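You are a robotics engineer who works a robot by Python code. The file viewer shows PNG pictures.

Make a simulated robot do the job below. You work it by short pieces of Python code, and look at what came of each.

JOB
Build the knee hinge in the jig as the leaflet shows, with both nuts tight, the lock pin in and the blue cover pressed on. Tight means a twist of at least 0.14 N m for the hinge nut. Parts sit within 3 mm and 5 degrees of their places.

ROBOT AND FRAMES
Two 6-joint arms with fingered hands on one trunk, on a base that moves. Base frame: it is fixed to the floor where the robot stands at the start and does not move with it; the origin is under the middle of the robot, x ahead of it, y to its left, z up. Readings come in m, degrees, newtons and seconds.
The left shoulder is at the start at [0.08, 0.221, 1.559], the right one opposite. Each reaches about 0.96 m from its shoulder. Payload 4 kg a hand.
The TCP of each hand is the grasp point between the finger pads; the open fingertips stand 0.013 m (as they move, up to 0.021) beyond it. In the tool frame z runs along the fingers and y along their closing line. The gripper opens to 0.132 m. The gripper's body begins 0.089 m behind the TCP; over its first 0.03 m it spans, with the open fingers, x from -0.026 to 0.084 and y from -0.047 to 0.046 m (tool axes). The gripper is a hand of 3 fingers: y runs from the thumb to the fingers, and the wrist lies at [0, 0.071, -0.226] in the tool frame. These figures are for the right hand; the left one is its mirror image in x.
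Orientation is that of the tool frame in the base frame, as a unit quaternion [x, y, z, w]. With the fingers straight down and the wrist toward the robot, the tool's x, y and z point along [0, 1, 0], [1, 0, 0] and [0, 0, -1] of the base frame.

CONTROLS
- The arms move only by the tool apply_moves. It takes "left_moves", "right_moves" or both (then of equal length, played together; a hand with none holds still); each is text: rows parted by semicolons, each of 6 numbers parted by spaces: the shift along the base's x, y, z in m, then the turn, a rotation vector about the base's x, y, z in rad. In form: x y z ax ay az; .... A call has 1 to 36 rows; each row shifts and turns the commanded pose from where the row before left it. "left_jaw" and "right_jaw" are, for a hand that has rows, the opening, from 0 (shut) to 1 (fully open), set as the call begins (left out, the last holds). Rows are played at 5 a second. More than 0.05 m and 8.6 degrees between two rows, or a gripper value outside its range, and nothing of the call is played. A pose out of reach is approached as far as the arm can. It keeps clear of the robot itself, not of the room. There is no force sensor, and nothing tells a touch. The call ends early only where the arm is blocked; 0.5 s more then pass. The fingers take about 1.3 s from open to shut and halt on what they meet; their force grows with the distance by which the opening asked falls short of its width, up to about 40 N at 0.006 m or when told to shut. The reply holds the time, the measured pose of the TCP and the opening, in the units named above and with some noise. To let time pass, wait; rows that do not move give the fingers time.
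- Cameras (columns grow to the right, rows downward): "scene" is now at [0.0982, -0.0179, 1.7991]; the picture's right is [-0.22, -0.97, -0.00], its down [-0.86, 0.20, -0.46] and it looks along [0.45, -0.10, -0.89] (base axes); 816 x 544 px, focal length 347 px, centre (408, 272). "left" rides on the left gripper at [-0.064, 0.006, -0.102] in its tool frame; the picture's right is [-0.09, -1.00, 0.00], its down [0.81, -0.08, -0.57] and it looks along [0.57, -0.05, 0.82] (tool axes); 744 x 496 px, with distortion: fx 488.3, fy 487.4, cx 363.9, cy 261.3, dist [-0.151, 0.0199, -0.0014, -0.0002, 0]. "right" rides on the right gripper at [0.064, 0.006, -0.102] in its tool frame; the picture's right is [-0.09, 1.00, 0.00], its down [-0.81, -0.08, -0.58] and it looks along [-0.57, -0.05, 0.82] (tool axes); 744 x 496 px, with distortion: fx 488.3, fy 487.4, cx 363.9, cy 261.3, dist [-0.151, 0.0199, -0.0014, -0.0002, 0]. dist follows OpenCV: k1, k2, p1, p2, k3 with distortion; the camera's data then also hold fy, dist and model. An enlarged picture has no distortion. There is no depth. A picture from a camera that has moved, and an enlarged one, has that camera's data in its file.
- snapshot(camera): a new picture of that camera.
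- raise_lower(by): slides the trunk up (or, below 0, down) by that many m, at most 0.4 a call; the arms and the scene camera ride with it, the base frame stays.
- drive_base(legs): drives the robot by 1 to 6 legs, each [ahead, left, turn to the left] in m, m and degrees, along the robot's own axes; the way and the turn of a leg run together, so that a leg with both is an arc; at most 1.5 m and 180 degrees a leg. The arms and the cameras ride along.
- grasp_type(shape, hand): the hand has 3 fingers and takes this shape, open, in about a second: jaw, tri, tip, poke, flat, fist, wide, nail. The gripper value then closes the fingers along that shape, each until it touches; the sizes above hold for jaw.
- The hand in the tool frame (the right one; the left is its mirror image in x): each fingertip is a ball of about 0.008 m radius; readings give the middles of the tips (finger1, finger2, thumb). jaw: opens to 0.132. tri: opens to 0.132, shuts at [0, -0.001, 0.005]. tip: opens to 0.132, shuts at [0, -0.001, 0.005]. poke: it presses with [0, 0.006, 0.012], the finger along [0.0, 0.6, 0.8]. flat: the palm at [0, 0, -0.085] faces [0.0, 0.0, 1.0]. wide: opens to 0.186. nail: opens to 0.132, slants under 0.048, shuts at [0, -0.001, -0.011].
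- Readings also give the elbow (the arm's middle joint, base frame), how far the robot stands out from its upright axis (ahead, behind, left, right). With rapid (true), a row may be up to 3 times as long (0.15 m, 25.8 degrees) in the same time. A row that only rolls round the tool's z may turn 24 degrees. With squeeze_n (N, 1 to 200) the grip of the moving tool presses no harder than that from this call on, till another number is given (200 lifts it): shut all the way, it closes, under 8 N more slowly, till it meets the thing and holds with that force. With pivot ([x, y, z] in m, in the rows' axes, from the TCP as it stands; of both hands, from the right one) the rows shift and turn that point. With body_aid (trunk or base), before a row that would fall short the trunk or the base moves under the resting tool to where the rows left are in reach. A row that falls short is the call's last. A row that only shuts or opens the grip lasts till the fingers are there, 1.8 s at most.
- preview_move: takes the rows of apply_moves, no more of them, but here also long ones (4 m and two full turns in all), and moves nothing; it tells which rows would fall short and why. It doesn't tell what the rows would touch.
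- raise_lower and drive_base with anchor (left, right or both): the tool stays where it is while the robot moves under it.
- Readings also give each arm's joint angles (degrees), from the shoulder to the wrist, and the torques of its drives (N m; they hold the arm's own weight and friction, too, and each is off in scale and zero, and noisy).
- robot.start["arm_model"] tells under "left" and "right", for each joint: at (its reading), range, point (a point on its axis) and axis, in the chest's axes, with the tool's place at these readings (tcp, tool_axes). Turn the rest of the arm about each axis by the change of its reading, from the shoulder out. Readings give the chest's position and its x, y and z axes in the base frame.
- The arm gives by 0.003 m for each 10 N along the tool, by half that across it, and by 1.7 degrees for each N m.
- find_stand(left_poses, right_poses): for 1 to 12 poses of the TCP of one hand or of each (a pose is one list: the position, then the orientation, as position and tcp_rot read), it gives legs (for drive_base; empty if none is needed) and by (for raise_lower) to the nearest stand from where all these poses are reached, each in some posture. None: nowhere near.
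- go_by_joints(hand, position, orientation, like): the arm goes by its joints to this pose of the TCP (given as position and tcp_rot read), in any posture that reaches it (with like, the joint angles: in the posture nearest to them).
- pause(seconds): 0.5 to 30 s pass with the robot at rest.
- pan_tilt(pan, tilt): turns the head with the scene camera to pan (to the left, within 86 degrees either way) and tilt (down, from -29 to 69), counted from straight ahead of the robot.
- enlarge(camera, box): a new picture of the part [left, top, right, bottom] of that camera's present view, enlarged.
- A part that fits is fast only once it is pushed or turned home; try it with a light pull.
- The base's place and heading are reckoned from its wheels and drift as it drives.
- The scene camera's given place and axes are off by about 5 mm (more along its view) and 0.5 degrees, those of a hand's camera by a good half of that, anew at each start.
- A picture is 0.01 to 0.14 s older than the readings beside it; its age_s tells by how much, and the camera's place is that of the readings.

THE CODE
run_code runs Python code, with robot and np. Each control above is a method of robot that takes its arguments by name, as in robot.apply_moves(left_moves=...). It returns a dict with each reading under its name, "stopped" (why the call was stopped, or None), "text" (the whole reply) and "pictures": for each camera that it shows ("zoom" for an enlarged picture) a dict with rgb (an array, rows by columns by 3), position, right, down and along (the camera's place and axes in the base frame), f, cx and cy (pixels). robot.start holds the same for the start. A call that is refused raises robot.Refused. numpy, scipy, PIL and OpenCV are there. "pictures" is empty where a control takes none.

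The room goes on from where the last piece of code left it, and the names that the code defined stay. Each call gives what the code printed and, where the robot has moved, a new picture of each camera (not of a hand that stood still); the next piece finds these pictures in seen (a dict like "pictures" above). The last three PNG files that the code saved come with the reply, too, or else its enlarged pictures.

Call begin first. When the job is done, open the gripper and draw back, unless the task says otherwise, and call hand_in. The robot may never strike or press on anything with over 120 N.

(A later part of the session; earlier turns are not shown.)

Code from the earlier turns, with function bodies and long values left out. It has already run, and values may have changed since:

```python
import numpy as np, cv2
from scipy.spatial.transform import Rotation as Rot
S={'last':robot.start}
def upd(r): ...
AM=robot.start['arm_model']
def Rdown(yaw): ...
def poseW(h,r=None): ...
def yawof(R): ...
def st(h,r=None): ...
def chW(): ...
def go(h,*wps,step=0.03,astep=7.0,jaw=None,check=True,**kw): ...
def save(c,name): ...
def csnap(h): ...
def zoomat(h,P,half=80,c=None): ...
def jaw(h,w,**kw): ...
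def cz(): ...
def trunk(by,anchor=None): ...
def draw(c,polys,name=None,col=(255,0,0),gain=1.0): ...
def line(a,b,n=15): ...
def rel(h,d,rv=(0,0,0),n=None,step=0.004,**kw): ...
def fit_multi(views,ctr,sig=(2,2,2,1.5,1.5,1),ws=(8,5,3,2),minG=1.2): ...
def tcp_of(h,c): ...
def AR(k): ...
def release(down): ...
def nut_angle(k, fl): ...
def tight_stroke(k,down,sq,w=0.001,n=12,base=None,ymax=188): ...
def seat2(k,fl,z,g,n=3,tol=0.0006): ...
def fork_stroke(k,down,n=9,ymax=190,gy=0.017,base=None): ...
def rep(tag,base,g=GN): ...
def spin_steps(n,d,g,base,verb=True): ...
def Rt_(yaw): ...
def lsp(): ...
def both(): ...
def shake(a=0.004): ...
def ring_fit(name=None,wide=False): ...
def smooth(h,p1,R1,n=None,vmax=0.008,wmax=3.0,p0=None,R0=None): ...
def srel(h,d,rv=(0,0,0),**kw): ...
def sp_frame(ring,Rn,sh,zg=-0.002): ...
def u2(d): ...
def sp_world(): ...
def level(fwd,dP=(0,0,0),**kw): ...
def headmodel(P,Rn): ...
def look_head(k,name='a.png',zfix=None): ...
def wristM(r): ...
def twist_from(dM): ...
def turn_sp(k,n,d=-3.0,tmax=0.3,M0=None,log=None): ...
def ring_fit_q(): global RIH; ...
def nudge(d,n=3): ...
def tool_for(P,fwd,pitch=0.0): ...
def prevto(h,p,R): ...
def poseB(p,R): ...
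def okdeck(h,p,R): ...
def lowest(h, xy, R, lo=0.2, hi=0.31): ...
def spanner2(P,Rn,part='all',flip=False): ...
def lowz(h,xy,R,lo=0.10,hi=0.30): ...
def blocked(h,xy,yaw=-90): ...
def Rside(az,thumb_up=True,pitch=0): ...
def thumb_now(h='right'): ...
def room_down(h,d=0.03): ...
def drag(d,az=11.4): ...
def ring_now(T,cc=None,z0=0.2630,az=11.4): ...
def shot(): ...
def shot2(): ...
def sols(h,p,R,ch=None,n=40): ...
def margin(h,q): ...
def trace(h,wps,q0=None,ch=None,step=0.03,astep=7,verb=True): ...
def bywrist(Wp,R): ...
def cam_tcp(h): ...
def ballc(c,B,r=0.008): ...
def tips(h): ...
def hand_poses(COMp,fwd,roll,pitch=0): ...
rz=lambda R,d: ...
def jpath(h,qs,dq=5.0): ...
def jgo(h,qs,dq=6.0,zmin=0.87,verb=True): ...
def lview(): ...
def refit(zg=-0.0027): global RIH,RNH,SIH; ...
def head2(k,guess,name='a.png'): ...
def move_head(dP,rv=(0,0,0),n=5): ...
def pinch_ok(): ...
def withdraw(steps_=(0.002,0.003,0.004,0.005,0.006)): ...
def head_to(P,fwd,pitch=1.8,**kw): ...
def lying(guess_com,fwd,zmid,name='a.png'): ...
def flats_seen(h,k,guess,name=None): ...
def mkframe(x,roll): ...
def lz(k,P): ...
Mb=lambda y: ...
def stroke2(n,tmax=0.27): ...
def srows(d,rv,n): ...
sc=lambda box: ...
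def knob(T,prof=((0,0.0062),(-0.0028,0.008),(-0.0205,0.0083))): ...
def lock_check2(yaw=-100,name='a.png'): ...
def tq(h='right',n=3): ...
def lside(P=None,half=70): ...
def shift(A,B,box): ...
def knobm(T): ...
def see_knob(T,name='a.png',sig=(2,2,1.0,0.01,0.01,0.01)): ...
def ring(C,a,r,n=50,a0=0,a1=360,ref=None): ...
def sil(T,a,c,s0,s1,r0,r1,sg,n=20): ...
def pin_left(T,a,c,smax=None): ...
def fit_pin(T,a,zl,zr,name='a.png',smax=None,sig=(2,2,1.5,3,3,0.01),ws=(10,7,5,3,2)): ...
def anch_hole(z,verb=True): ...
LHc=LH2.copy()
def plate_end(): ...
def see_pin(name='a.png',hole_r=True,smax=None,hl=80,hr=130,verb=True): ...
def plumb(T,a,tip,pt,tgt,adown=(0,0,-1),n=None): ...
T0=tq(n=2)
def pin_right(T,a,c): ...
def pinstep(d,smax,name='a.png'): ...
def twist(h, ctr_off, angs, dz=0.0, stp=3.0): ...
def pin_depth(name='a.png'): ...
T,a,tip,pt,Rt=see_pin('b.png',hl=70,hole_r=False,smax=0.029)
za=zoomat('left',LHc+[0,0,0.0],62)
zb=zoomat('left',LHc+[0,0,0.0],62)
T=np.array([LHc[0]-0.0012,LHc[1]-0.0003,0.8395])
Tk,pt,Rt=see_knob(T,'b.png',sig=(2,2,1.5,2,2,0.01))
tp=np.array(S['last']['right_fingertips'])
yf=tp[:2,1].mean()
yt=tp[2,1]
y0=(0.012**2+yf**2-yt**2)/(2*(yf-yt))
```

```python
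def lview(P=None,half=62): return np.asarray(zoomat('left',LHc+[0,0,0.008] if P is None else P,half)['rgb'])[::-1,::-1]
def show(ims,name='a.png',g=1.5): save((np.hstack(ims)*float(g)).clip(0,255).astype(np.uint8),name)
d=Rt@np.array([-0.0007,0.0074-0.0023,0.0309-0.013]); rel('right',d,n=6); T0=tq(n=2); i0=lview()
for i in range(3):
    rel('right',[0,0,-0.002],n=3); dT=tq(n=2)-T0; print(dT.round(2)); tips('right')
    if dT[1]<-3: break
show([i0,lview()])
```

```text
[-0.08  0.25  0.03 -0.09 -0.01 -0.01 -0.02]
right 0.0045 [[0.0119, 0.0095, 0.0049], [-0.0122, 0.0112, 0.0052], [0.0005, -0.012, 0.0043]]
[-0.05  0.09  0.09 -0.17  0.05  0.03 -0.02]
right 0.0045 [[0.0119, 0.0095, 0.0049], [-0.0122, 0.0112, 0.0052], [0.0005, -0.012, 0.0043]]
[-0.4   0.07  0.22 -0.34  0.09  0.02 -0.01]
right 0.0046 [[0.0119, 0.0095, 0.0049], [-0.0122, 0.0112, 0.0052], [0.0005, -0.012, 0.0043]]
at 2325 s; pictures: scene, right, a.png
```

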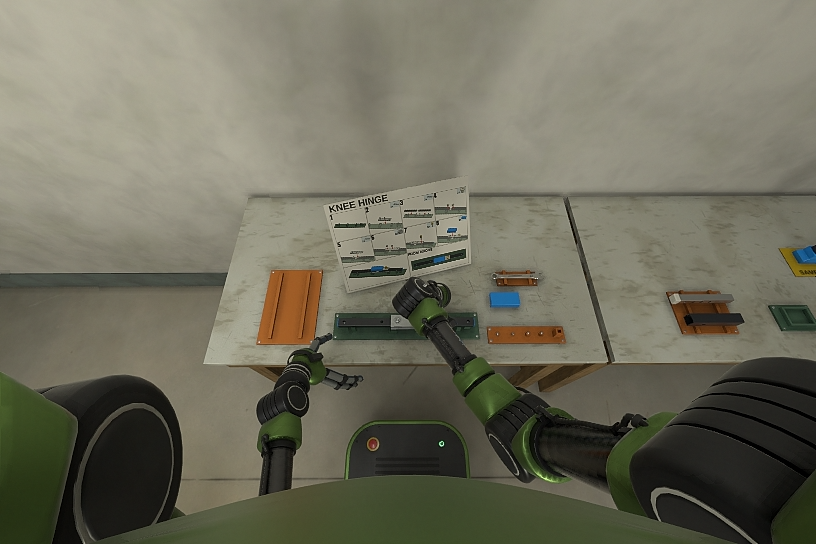

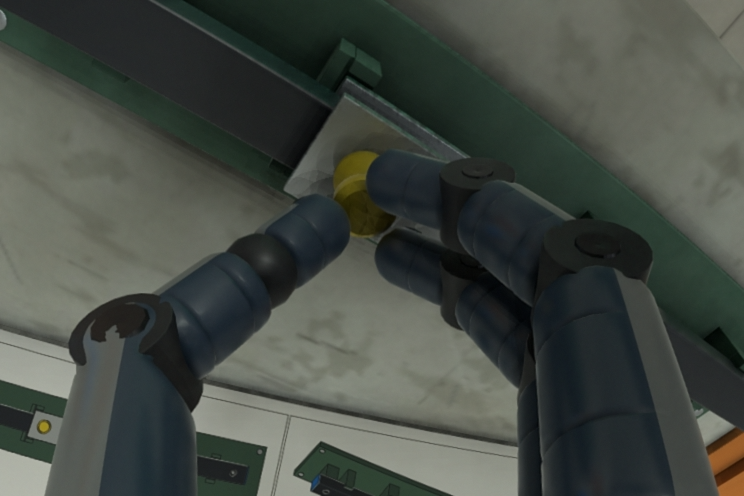

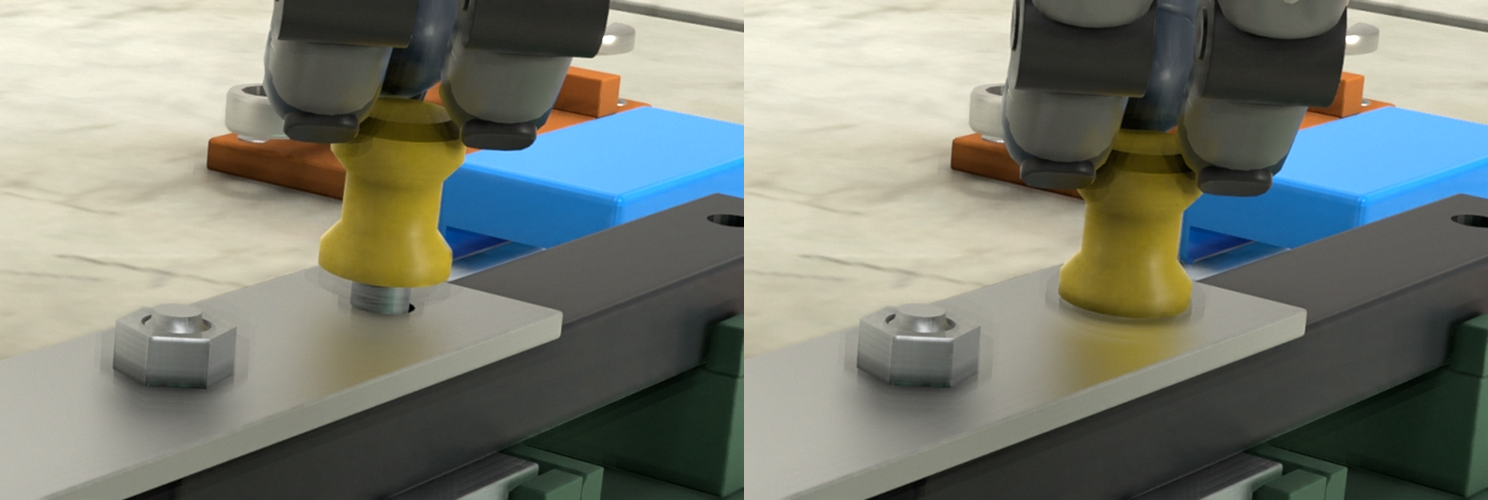

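```python
i0=lview()
for i in range(7):
    rel('right',[0,0,-0.0015],n=3); dT=tq(n=2)-T0; print(dT.round(2),poseW('right')[0]); tips('right')
    if dT[1]<-6.5: break
show([i0,lview()])
```

```text
[-0.34 -0.06  0.04 -0.32  0.13 -0.03 -0.01] [ 0.4565 -0.0699  0.8422]
right 0.0055 [[0.0119, 0.0095, 0.0049], [-0.0122, 0.0112, 0.0052], [0.0006, -0.0122, 0.0043]]
[-0.27 -0.88 -0.06 -0.95  0.24 -0.08 -0.06] [ 0.4571 -0.0711  0.8411]
right 0.005 [[0.0119, 0.0095, 0.0049], [-0.0122, 0.0112, 0.0052], [0.0006, -0.0122, 0.0043]]
[-0.56 -1.85 -0.02 -1.69  0.55 -0.07 -0.04] [ 0.4571 -0.0714  0.8405]
right 0.0051 [[0.0124, 0.0109, 0.0045], [-0.0122, 0.0112, 0.0052], [0.0006, -0.0122, 0.0043]]
[-1.18 -2.88 -0.02 -2.48  0.86 -0.06 -0.03] [ 0.4569 -0.0713  0.8402]
right 0.0052 [[0.0124, 0.0109, 0.0045], [-0.0113, 0.0103, 0.0054], [0.0006, -0.0122, 0.0043]]
[-1.07 -3.88 -0.07 -3.1   1.03  0.01 -0.02] [ 0.4571 -0.0713  0.8398]
right 0.0047 [[0.0124, 0.0109, 0.0045], [-0.0123, 0.0099, 0.0061], [0.0006, -0.0122, 0.0043]]
[-1.39 -4.16  0.05 -4.14  1.26  0.05 -0.02] [ 0.4574 -0.0707  0.84  ]
right 0.0058 [[0.0124, 0.0109, 0.0045], [-0.0123, 0.0104, 0.0045], [0.0006, -0.0122, 0.0043]]
[-1.28 -5.32 -0.07 -5.23  1.46  0.16  0.03] [ 0.4575 -0.0706  0.8397]
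right 0.0056 [[0.0124, 0.0109, 0.0045], [-0.0119, 0.0107, 0.0047], [0.0006, -0.0122, 0.0043]]
at 2338 s; pictures: scene, right, a.png
```

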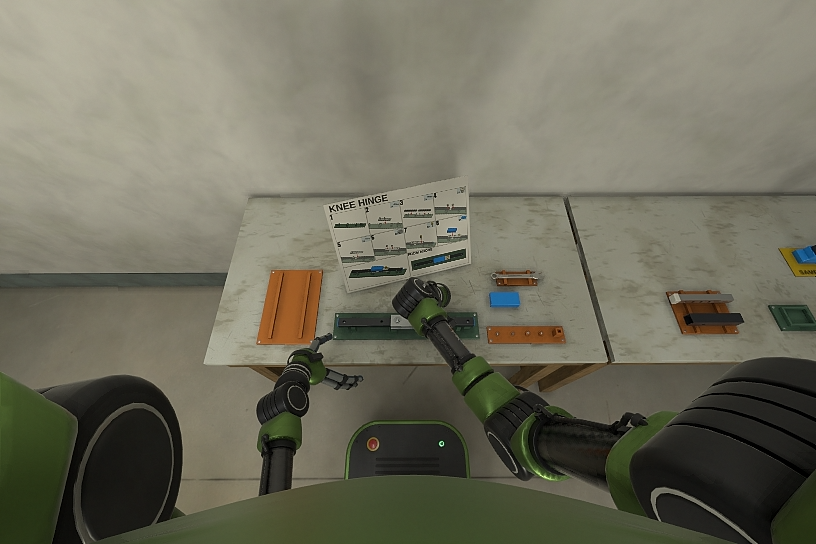

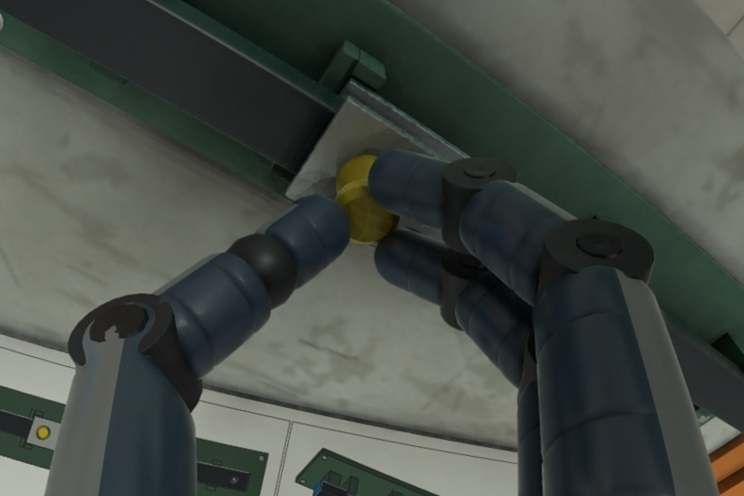

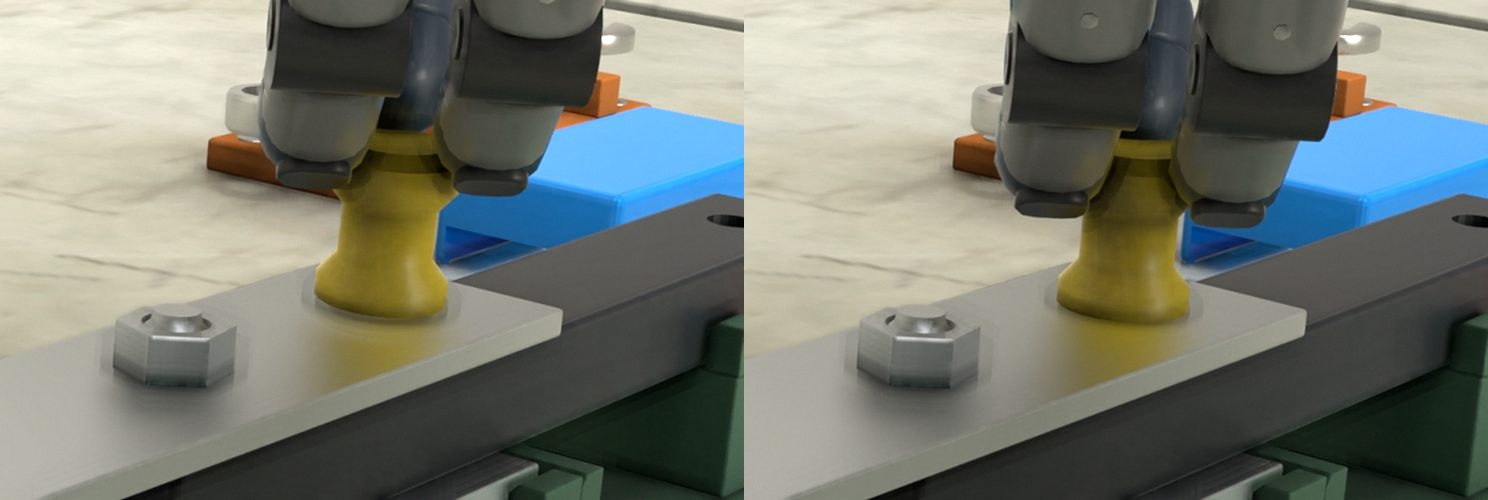

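```python
rel('right',[0,0,0.012],n=4); rel('right',[0,0,0.035],n=4); jaw('right',0.06); upd(robot.pause(seconds=0.5))
show([lview(),np.asarray(zoomat('right',LHc+[0,0,0.01],110)['rgb'])])
print(np.array(AM['right']['range']).T)
CV=np.array([0.540,-0.3075,0.7795])
for dz in (0,-0.05,-0.1):
    ch=list(chW()); ch[0]=ch[0]+np.array([0,0,dz])
    for nm,P in (('cover',CV+[0,0,-0.002]),('cover up',CV+[0,0,0.08]),('jig up',np.array([0.4564,0.0016,0.86])),('jig',np.array([0.4564,0.0016,0.82]))):
        print(dz,nm,[q.round(0).tolist() for q in sols('right',P,Rdown(0),tuple(ch),n=12)])
```

```text
[[-107.  -66.    0.    2. -164. -115. -172.]
 [ 107.  124.    0.  147.  164.  115.  172.]]
0 cover []
0 cover up [[9.0, 33.0, 0.0, 37.0, -6.0, -109.0, -9.0]]
0 jig up [[-26.0, 22.0, 0.0, 54.0, -162.0, 112.0, -153.0], [-26.0, 22.0, 0.0, 54.0, 18.0, -112.0, 28.0]]
0 jig [[-26.0, 27.0, 0.0, 39.0, -163.0, 102.0, -156.0], [-26.0, 27.0, 0.0, 39.0, 17.0, -102.0, 24.0]]
-0.05 cover []
-0.05 cover up []
-0.05 jig up []
-0.05 jig [[-26.0, 22.0, 0.0, 57.0, -162.0, 114.0, -152.0], [-26.0, 22.0, 0.0, 57.0, 18.0, -114.0, 28.0]]
-0.1 cover [[9.0, 30.0, 0.0, 44.0, -6.0, -114.0, -10.0]]
-0.1 cover up []
-0.1 jig up []
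-0.1 jig []
at 2342 s; pictures: scene, right, a.png
```

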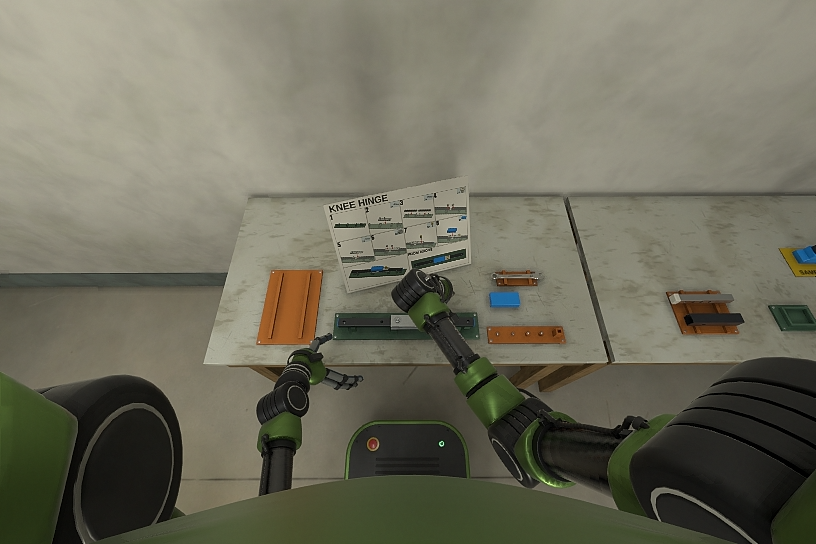

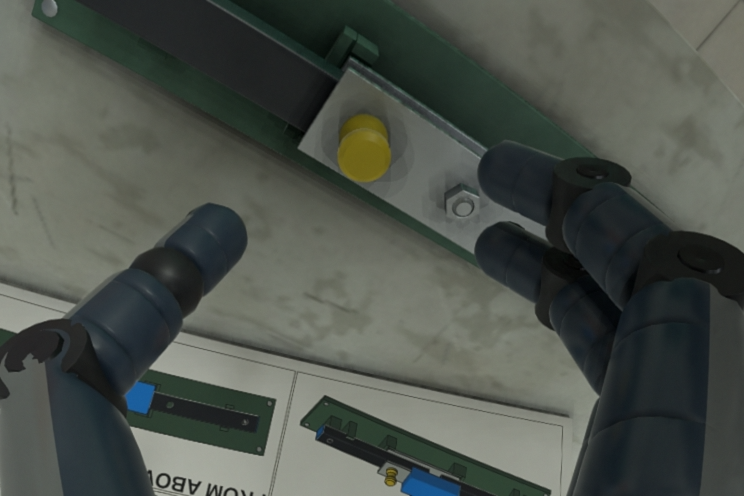

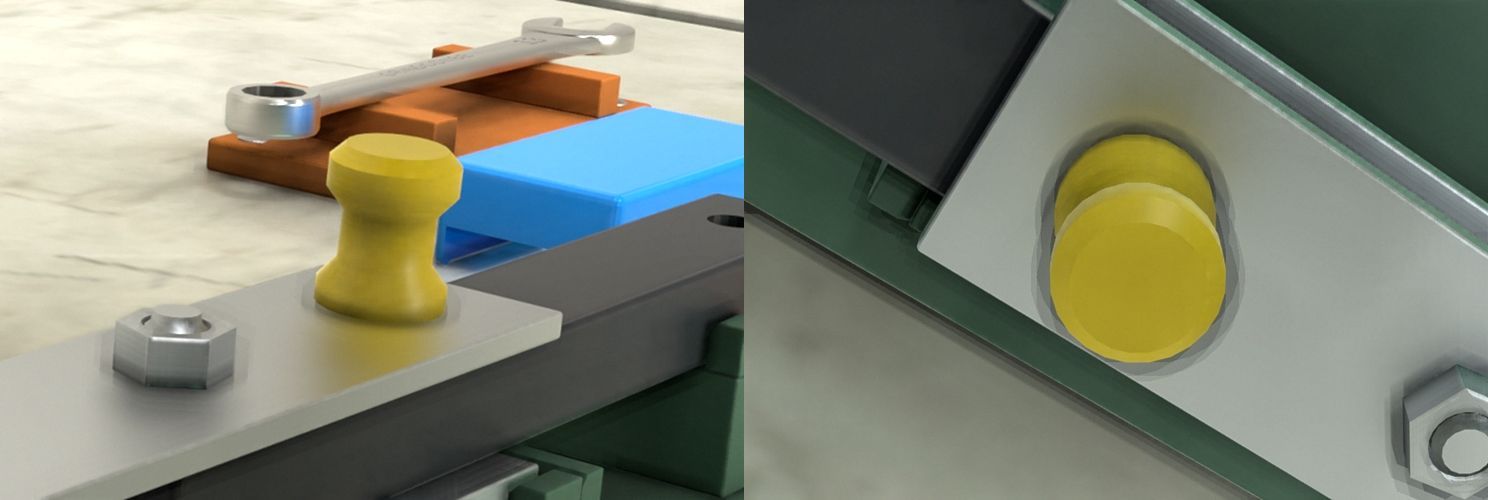

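```python
go('right',(np.array([0.46,-0.10,0.92]),128),(np.array([0.53,-0.29,0.90]),95),(CV+[0,0,0.075],90)); jaw('right',0.118); st('right')
CL,CW,CH=0.089,0.042,0.0195
def covm(C,R=np.eye(3),ins=0.0):
    a,b=CW/2-ins,CL/2-ins; P=[np.array(C)+R@np.array([sx*a,sy*b,0]) for sx,sy in ((1,1),(1,-1),(-1,-1),(-1,1),(1,1))]
    return [line(P[i]+(P[i+1]-P[i])*0.06,P[i+1]-(P[i+1]-P[i])*0.06,30) for i in range(4)]
upd(robot.pause(seconds=0.5)); c=csnap('right'); z=zoomat('right',CV,200,c)
save(np.hstack([draw(z,[],gain=1.3),draw(z,covm(CV),gain=1.3)]),'a.png')
```

```text
right p [ 0.5382 -0.3078  0.8537] yaw 89.9 z [ 0.004  0.003 -1.   ] w 0.1199 q [1.9, 14.2, 0.0, 65.2, -40.5, -80.5, -84.5] t 2345.8
at 2346 s; pictures: scene, right, a.png
```

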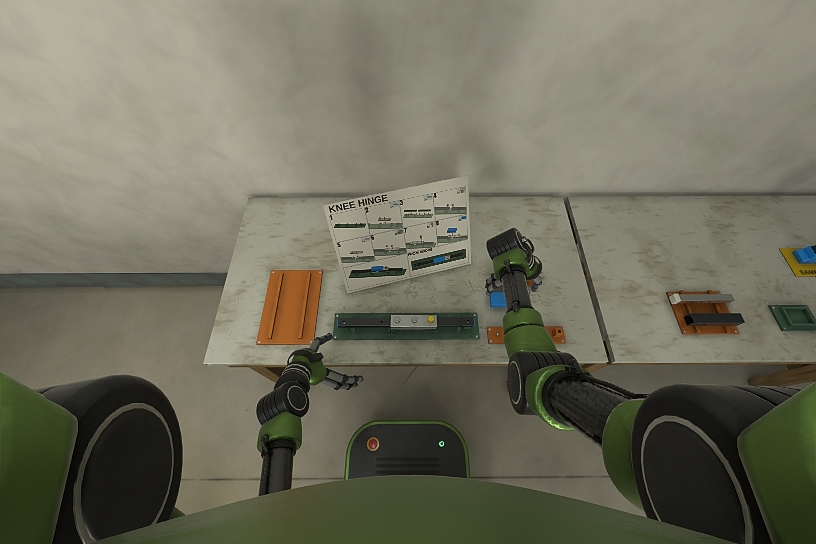

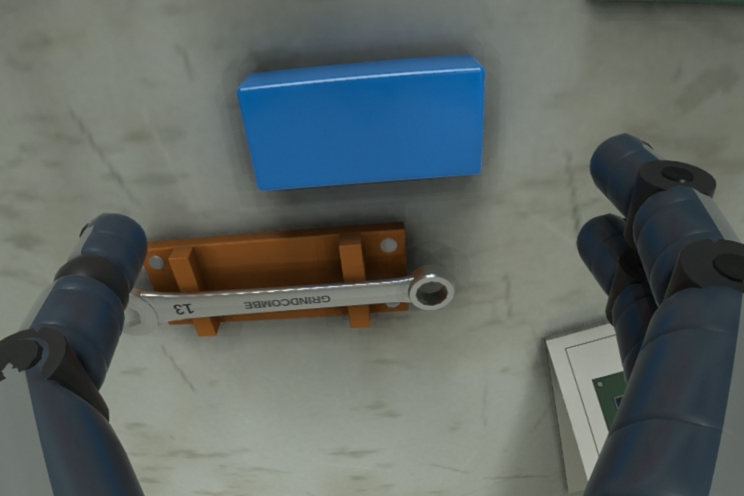

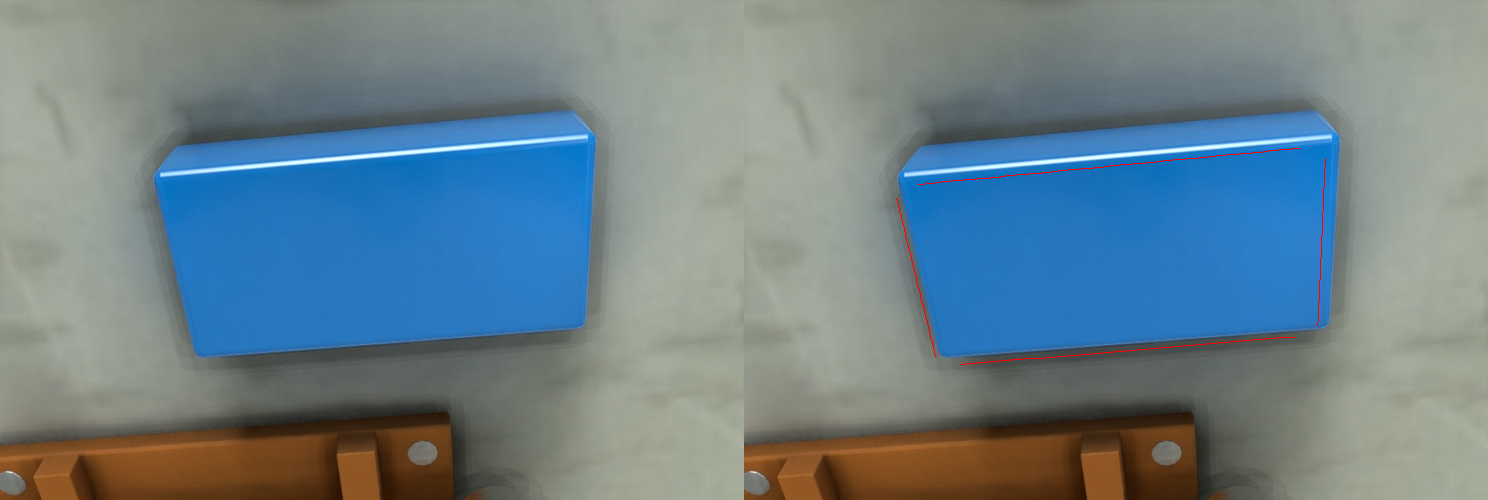

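```python
CL=0.090
def see_cov(C,R=np.eye(3),name='a.png',half=230,sig=(3,3,0.7,0.01,0.01,2),edges=(0,1,2,3),verb=True):
    upd(robot.pause(seconds=0.5)); c=csnap('right'); z=zoomat('right',C,half,c); m=[covm(C,R)[i] for i in edges]
    x,tf,info=fit_multi([(z,m)],C,sig=sig,ws=(14,10,7,5,3,2),minG=1.0); C2=np.array(C)+x[:3]; R2=Rot.from_rotvec(x[3:]).as_matrix()@R; pt,Rt=tcp_of('right',c)
    save(np.hstack([draw(z,[],gain=1.3),draw(z,covm(C2,R2),gain=1.3)]),name)
    if verb: print('cover',C2,'rot',np.degrees(Rot.from_matrix(R2).as_rotvec()).round(2),info['inl'],'in tool mm',(Rt.T@(C2-pt)*1000).round(1),'tcp',pt,'yaw %.1f'%yawof(Rt))
    return C2,R2,pt,Rt
C,Rc,pt,Rt=see_cov(CV+[-0.002,0.002,-0.0005],name='b.png')
yw=np.degrees(Rot.from_matrix(Rc).as_rotvec()[2])
rel('right',np.r_[C[:2]+[0,0.0005],0.805]-pt,(0,0,90+yw-yawof(Rt)),n=8); jaw('right',0.110)
C,Rc,pt,Rt=see_cov(C,Rc,half=300); tips('right')
```

```text
cover [ 0.538  -0.3057  0.7804] rot [-0.    0.   -0.28] 0.92 in tool mm [-0.5  1.2 74.3] tcp [ 0.5373 -0.3072  0.8547] yaw 89.8
cover [ 0.5389 -0.3055  0.7804] rot [-0.    0.   -0.23] 0.75 in tool mm [ 0.5 -0.9 23.9] tcp [ 0.5393 -0.3046  0.8042] yaw 89.9
right 0.1101 [[0.0118, 0.0631, 0.0046], [-0.0126, 0.0622, 0.005], [-0.0004, -0.0639, 0.0043]]
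at 2350 s; pictures: scene, right, b.png, a.png
```

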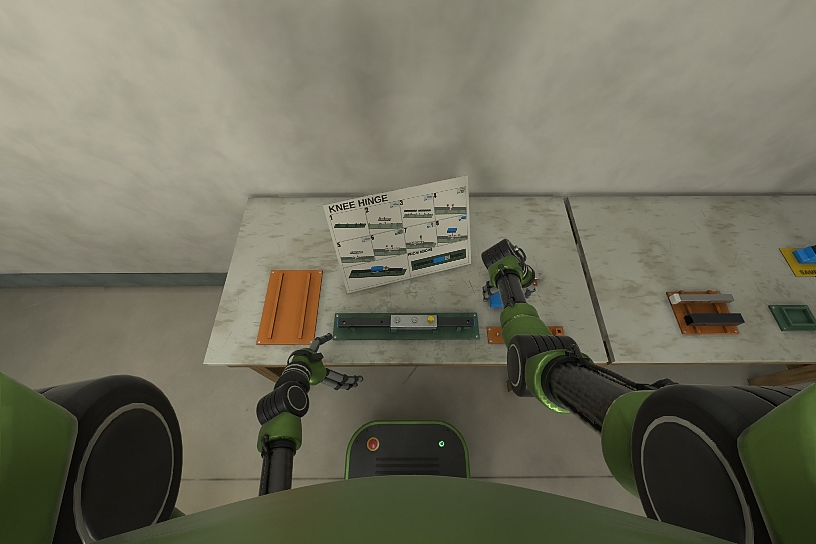

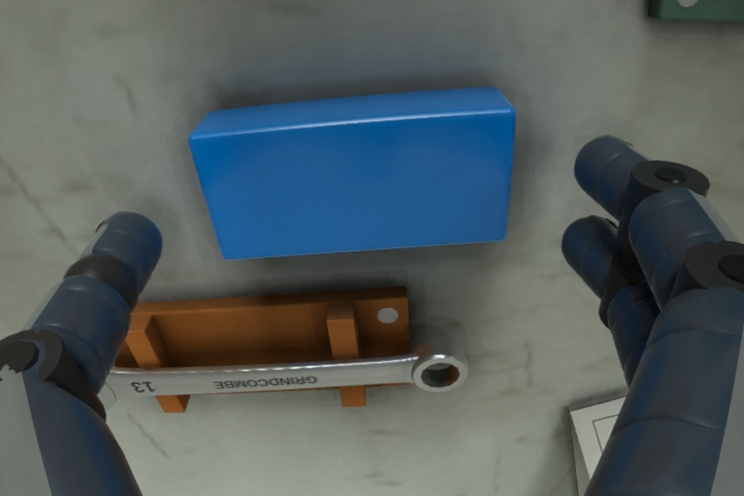

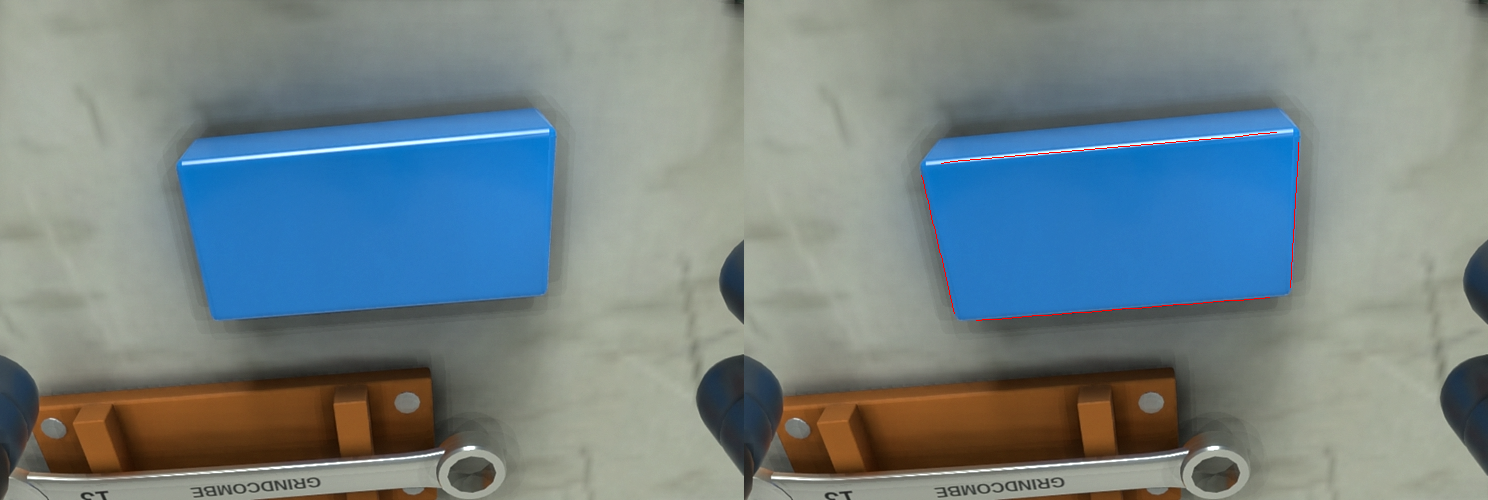

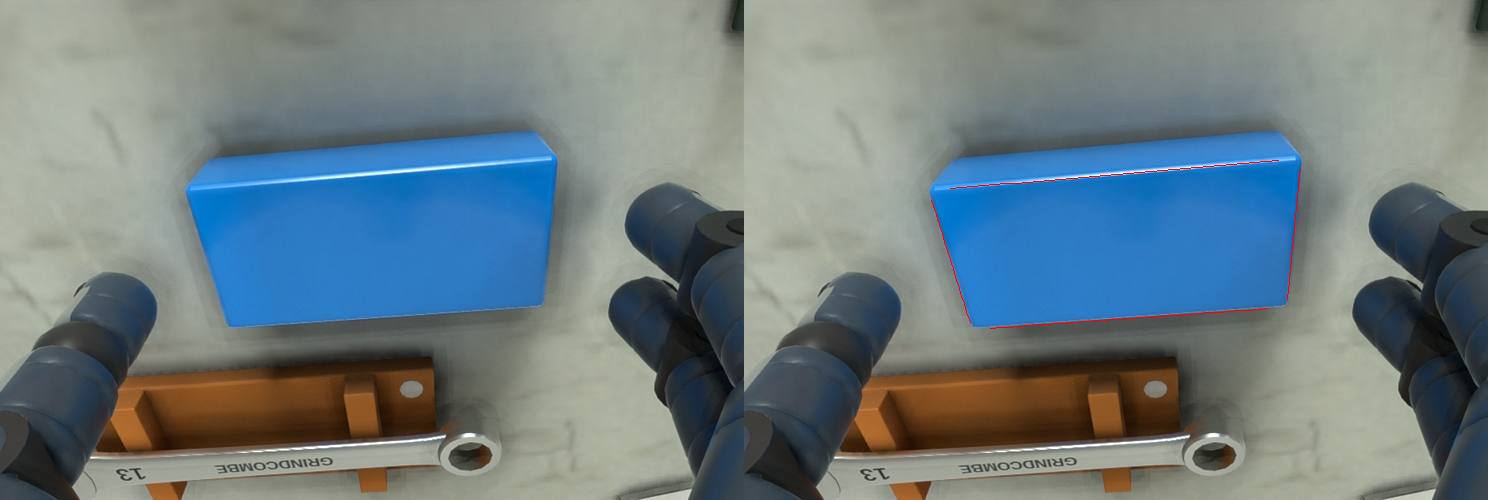

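```python
rel('right',Rt@np.array([0.0003,-0.0004,0.0239]),n=6)
C,Rc,pt,Rt=see_cov(C,Rc,name='b.png',half=330)
jaw('right',0.096,squeeze_n=7); jaw('right',0.0,squeeze_n=7); upd(robot.pause(seconds=0.5)); tips('right')
rel('right',[0,0,0.012],n=5); tips('right')
C1,Rc1,pt,Rt=see_cov(C+[0,0,0.012],Rc,half=330,sig=(2,2,2,2,2,2))
```

```text
cover [ 0.5386 -0.3057  0.7802] rot [-0.    0.   -0.33] 0.75 in tool mm [ 0.5 -0.3  0.1] tcp [ 0.5391 -0.3055  0.7803] yaw 89.8
right 0.085 [[0.0119, 0.0504, 0.005], [-0.012, 0.0509, 0.0044], [-0.0001, -0.0515, 0.004]]
right 0.085 [[0.0119, 0.0504, 0.005], [-0.012, 0.0509, 0.0044], [-0.0001, -0.0515, 0.004]]
cover [ 0.5386 -0.3051  0.7927] rot [ 0.17  0.58 -0.18] 0.95 in tool mm [0.6 1.1 0. ] tcp [ 0.5392 -0.3062  0.7927] yaw 89.8
at 2357 s; pictures: scene, right, b.png, a.png
```

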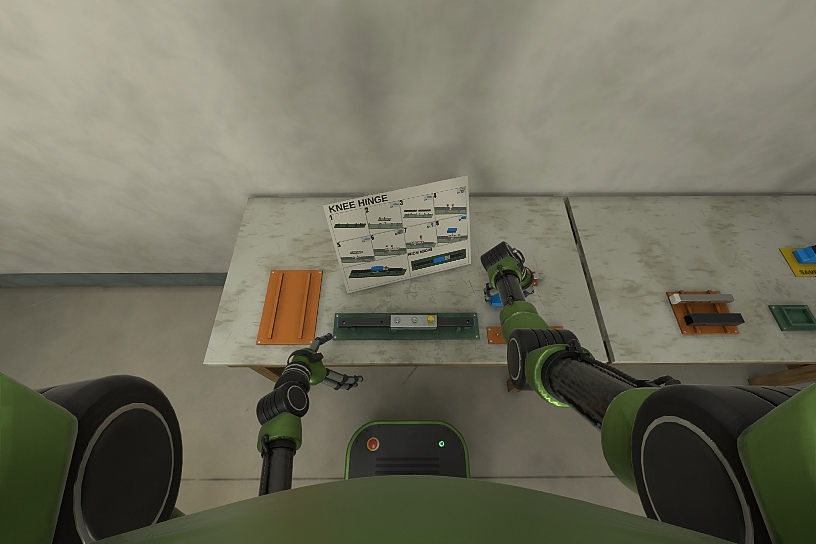

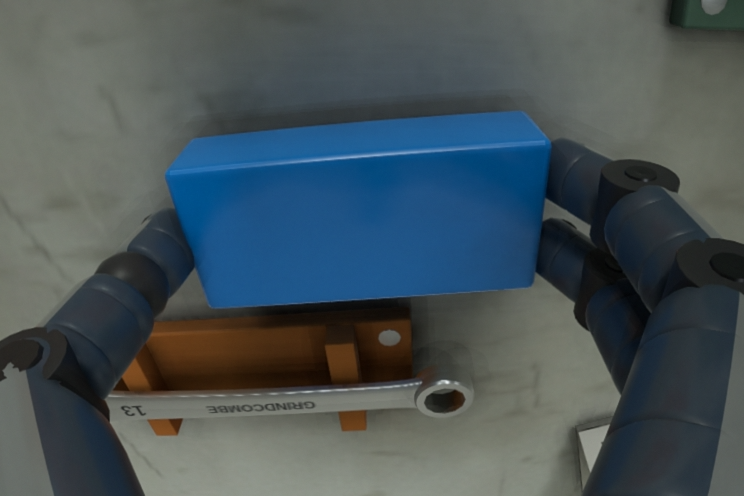

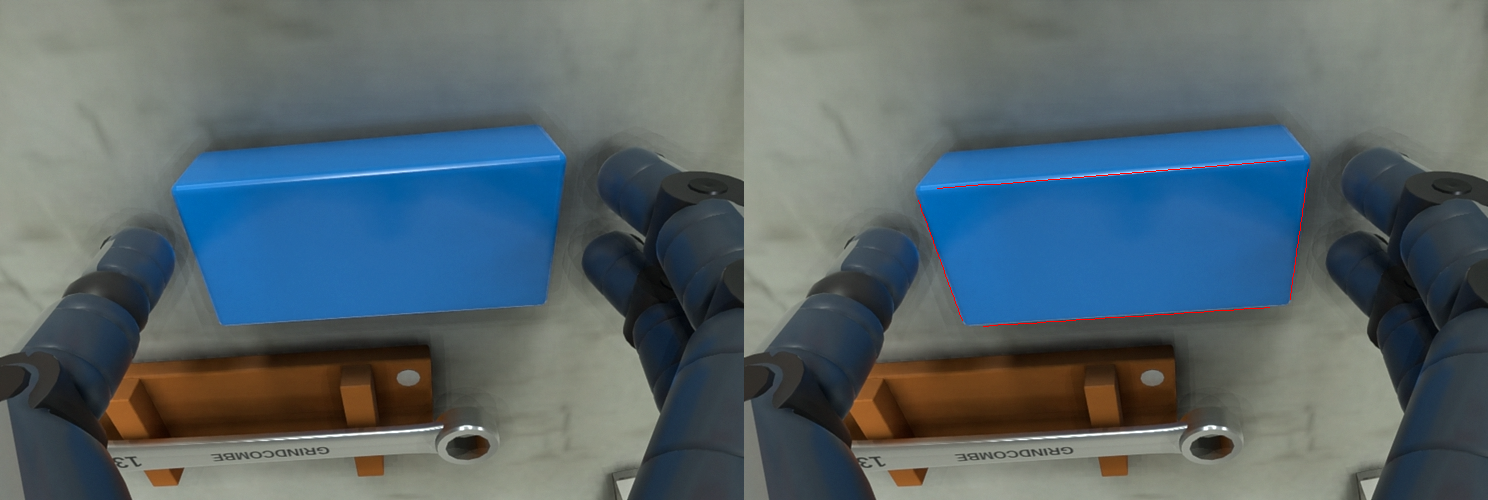

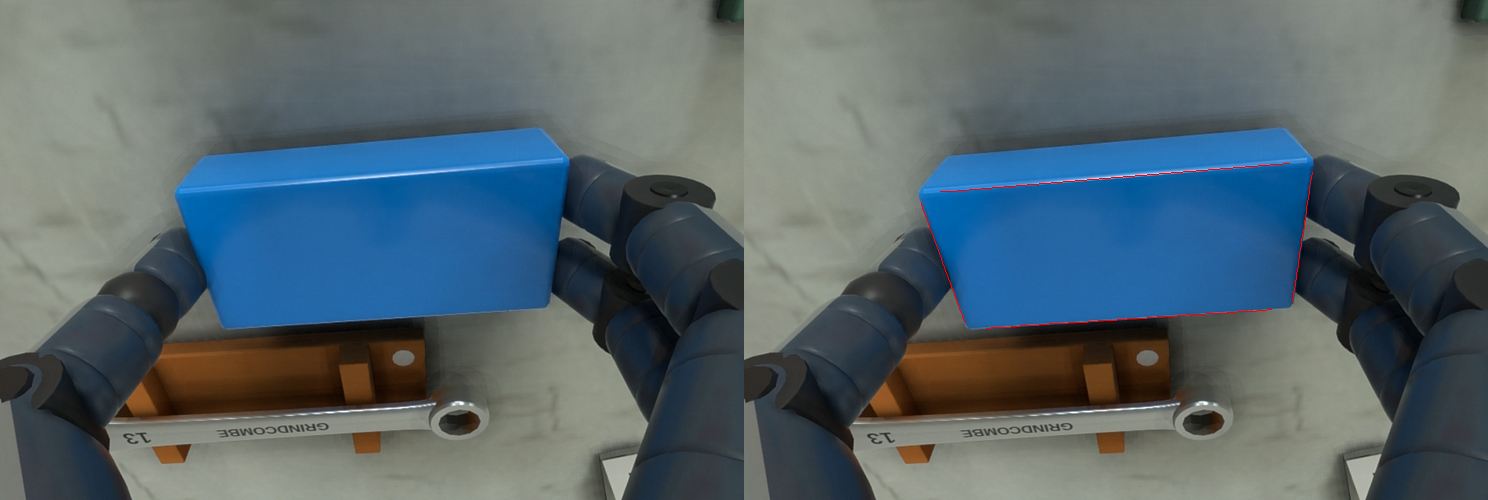

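```python
smooth('right',np.array([0.553,-0.135,0.797]),90,vmax=0.014); tips('right')
C1,Rc1,pt,Rt=see_cov(poseW('right')[0]+[-0.0006,0.001,0],Rc1,name='b.png',half=330,sig=(2,2,2,2,2,2)); T0=tq(n=2)
rel('right',[0,0,0.7815-C1[2]],n=6); print((tq(n=2)-T0).round(2))
za=zoomat('left',C1+[0,0,-0.02],80); show([np.asarray(za['rgb'])[::-1,::-1]])
```

```text
right 0.085 [[0.0119, 0.0504, 0.005], [-0.012, 0.0509, 0.0044], [-0.0001, -0.0515, 0.004]]
cover [ 0.5532 -0.1342  0.7974] rot [-0.11  0.7  -0.3 ] 0.95 in tool mm [0.6 1.2 0. ] tcp [ 0.5539 -0.1354  0.7974] yaw 89.8
!! None ['right hand out of reach, approached as far as the arm can: row 5 (row 5: the arm is stretched; short by 0.004 m and 0.0 degrees)']
[-0.24  1.8  -0.04 -1.14  0.06 -0.06 -0.  ]
at 2366 s; pictures: scene, right, b.png, a.png
```

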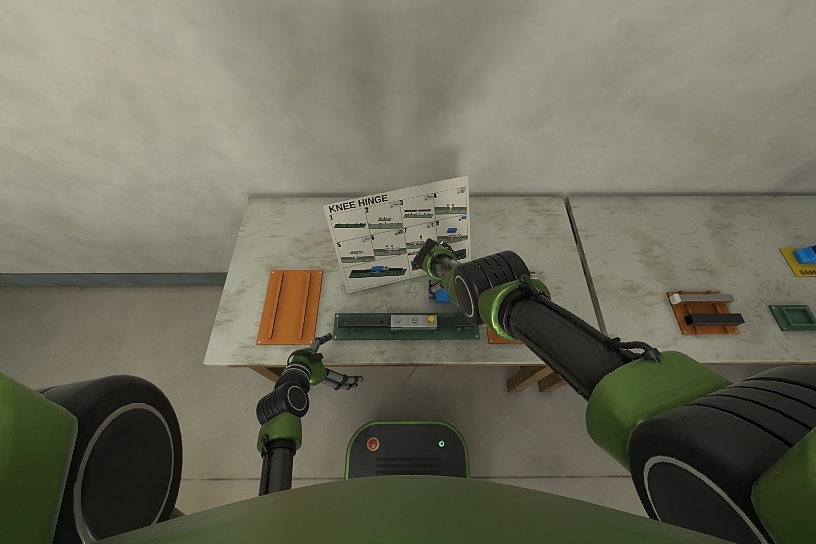

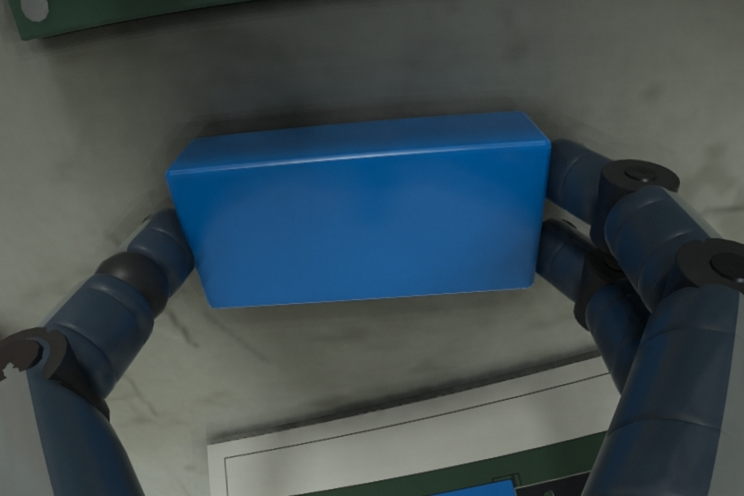

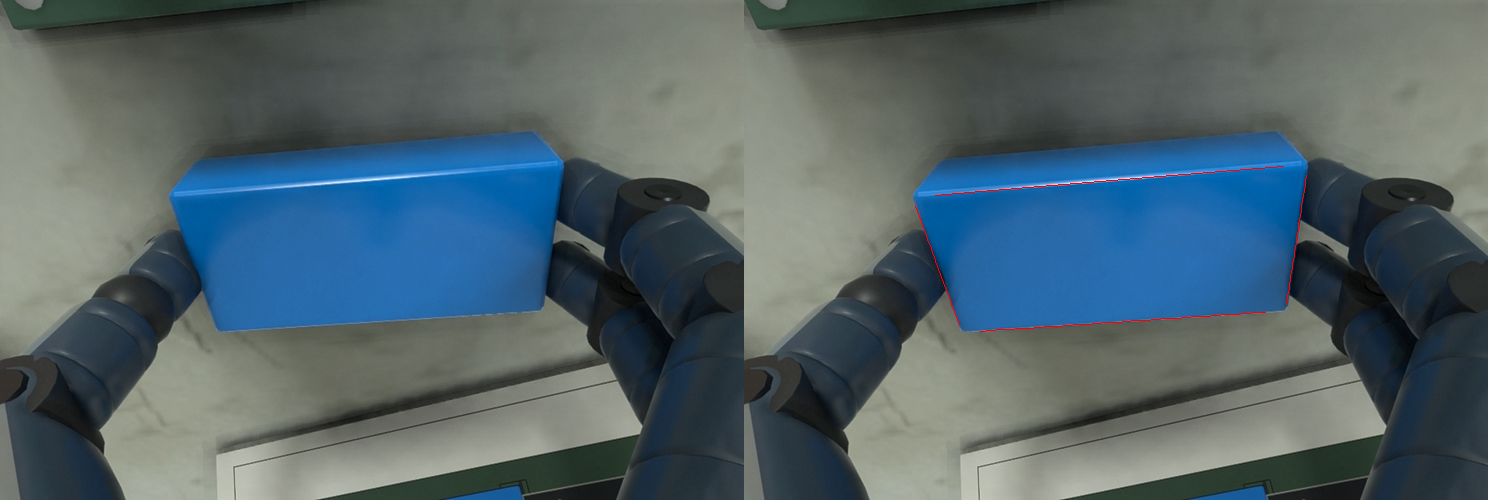

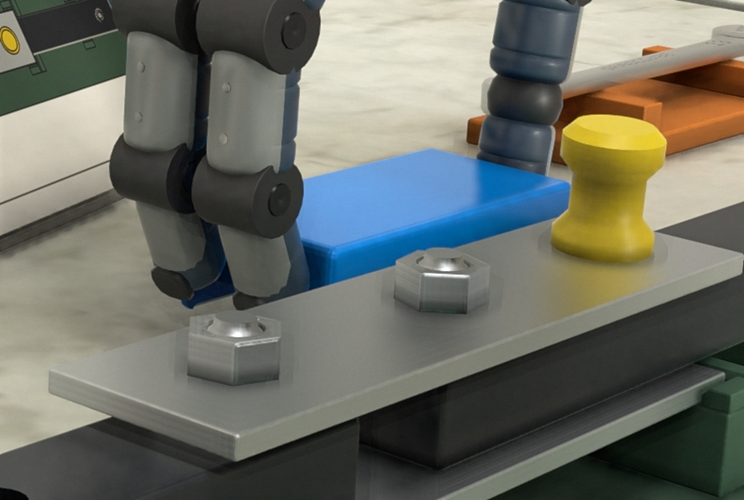

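```python
st('right'); print(cz())
trunk(-0.03,'both'); print(S['ok'],cz()); st('right'); st('left')
C1,Rc1,pt,Rt=see_cov(poseW('right')[0]+[-0.0006,0.001,0],Rc1,name='b.png',half=330,sig=(2,2,2,2,2,2))
```

```text
right p [ 0.5531 -0.1353  0.7875] yaw 89.9 z [ 0.004  0.003 -1.   ] w 0.085 q [-18.5, 40.5, 0.0, 6.5, -41.1, -67.9, -48.3] t 2365.9
1.5345
!! None ['right hand out of reach, approached as far as the arm can: row 1']
False 1.5328
right p [ 0.553  -0.1353  0.7875] yaw 89.9 z [ 0.004  0.003 -1.   ] w 0.085 q [-18.5, 42.8, 0.0, 2.1, -41.7, -66.3, -46.8] t 2367.3
left p [0.3308 0.1684 0.8746] yaw -145.2 z [ 0.348 -0.501 -0.792] w 0.1254 q [10.9, -36.8, 0.0, 106.1, 29.5, -19.5, -165.2] t 2367.3
cover [ 0.5536 -0.135   0.7882] rot [ 0.15  0.69 -0.06] 0.97 in tool mm [0.6 1.1 0. ] tcp [ 0.5542 -0.136   0.7882] yaw 89.9
at 2368 s; pictures: scene, b.png
```

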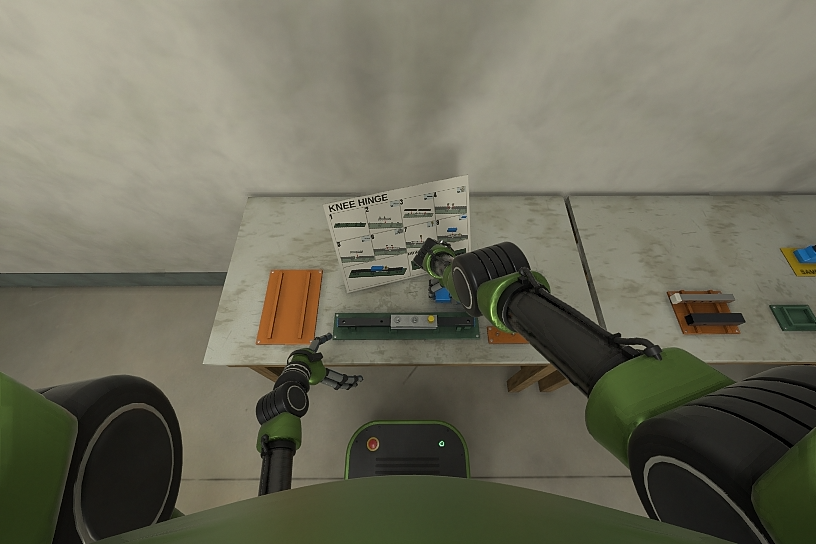

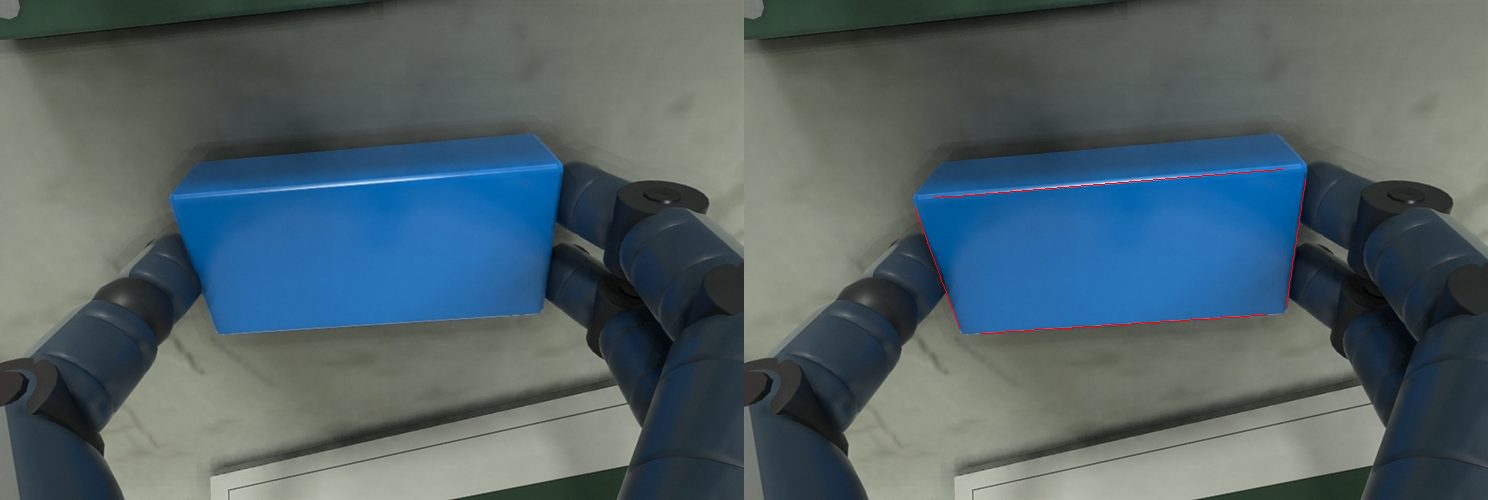

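```python
rel('right',[0,0,0.02],n=6); st('right')
if S['ok']:
    trunk(-0.03,'both'); print(S['ok'],cz()); st('right'); st('left')
C1,Rc1,pt,Rt=see_cov(poseW('right')[0]+[-0.0006,0.001,0],Rc1,name='b.png',half=330,sig=(2,2,2,2,2,2))
```

```text
!! None ['right hand out of reach, approached as far as the arm can: row 2 (row 2: joint 3 at its end (1 is at the shoulder); short by 0.004 m and 0.0 degrees)']
right p [ 0.5541 -0.1359  0.7908] yaw 89.8 z [-0.008  0.    -1.   ] w 0.085 q [-18.4, 43.2, 0.0, 1.9, -41.5, -66.7, -47.5] t 2369.0
cover [ 0.5547 -0.1347  0.7903] rot [ 0.16  1.31 -0.08] 0.97 in tool mm [0.6 1.  0. ] tcp [ 0.5553 -0.1357  0.7903] yaw 89.9
at 2370 s; pictures: scene, b.png
```

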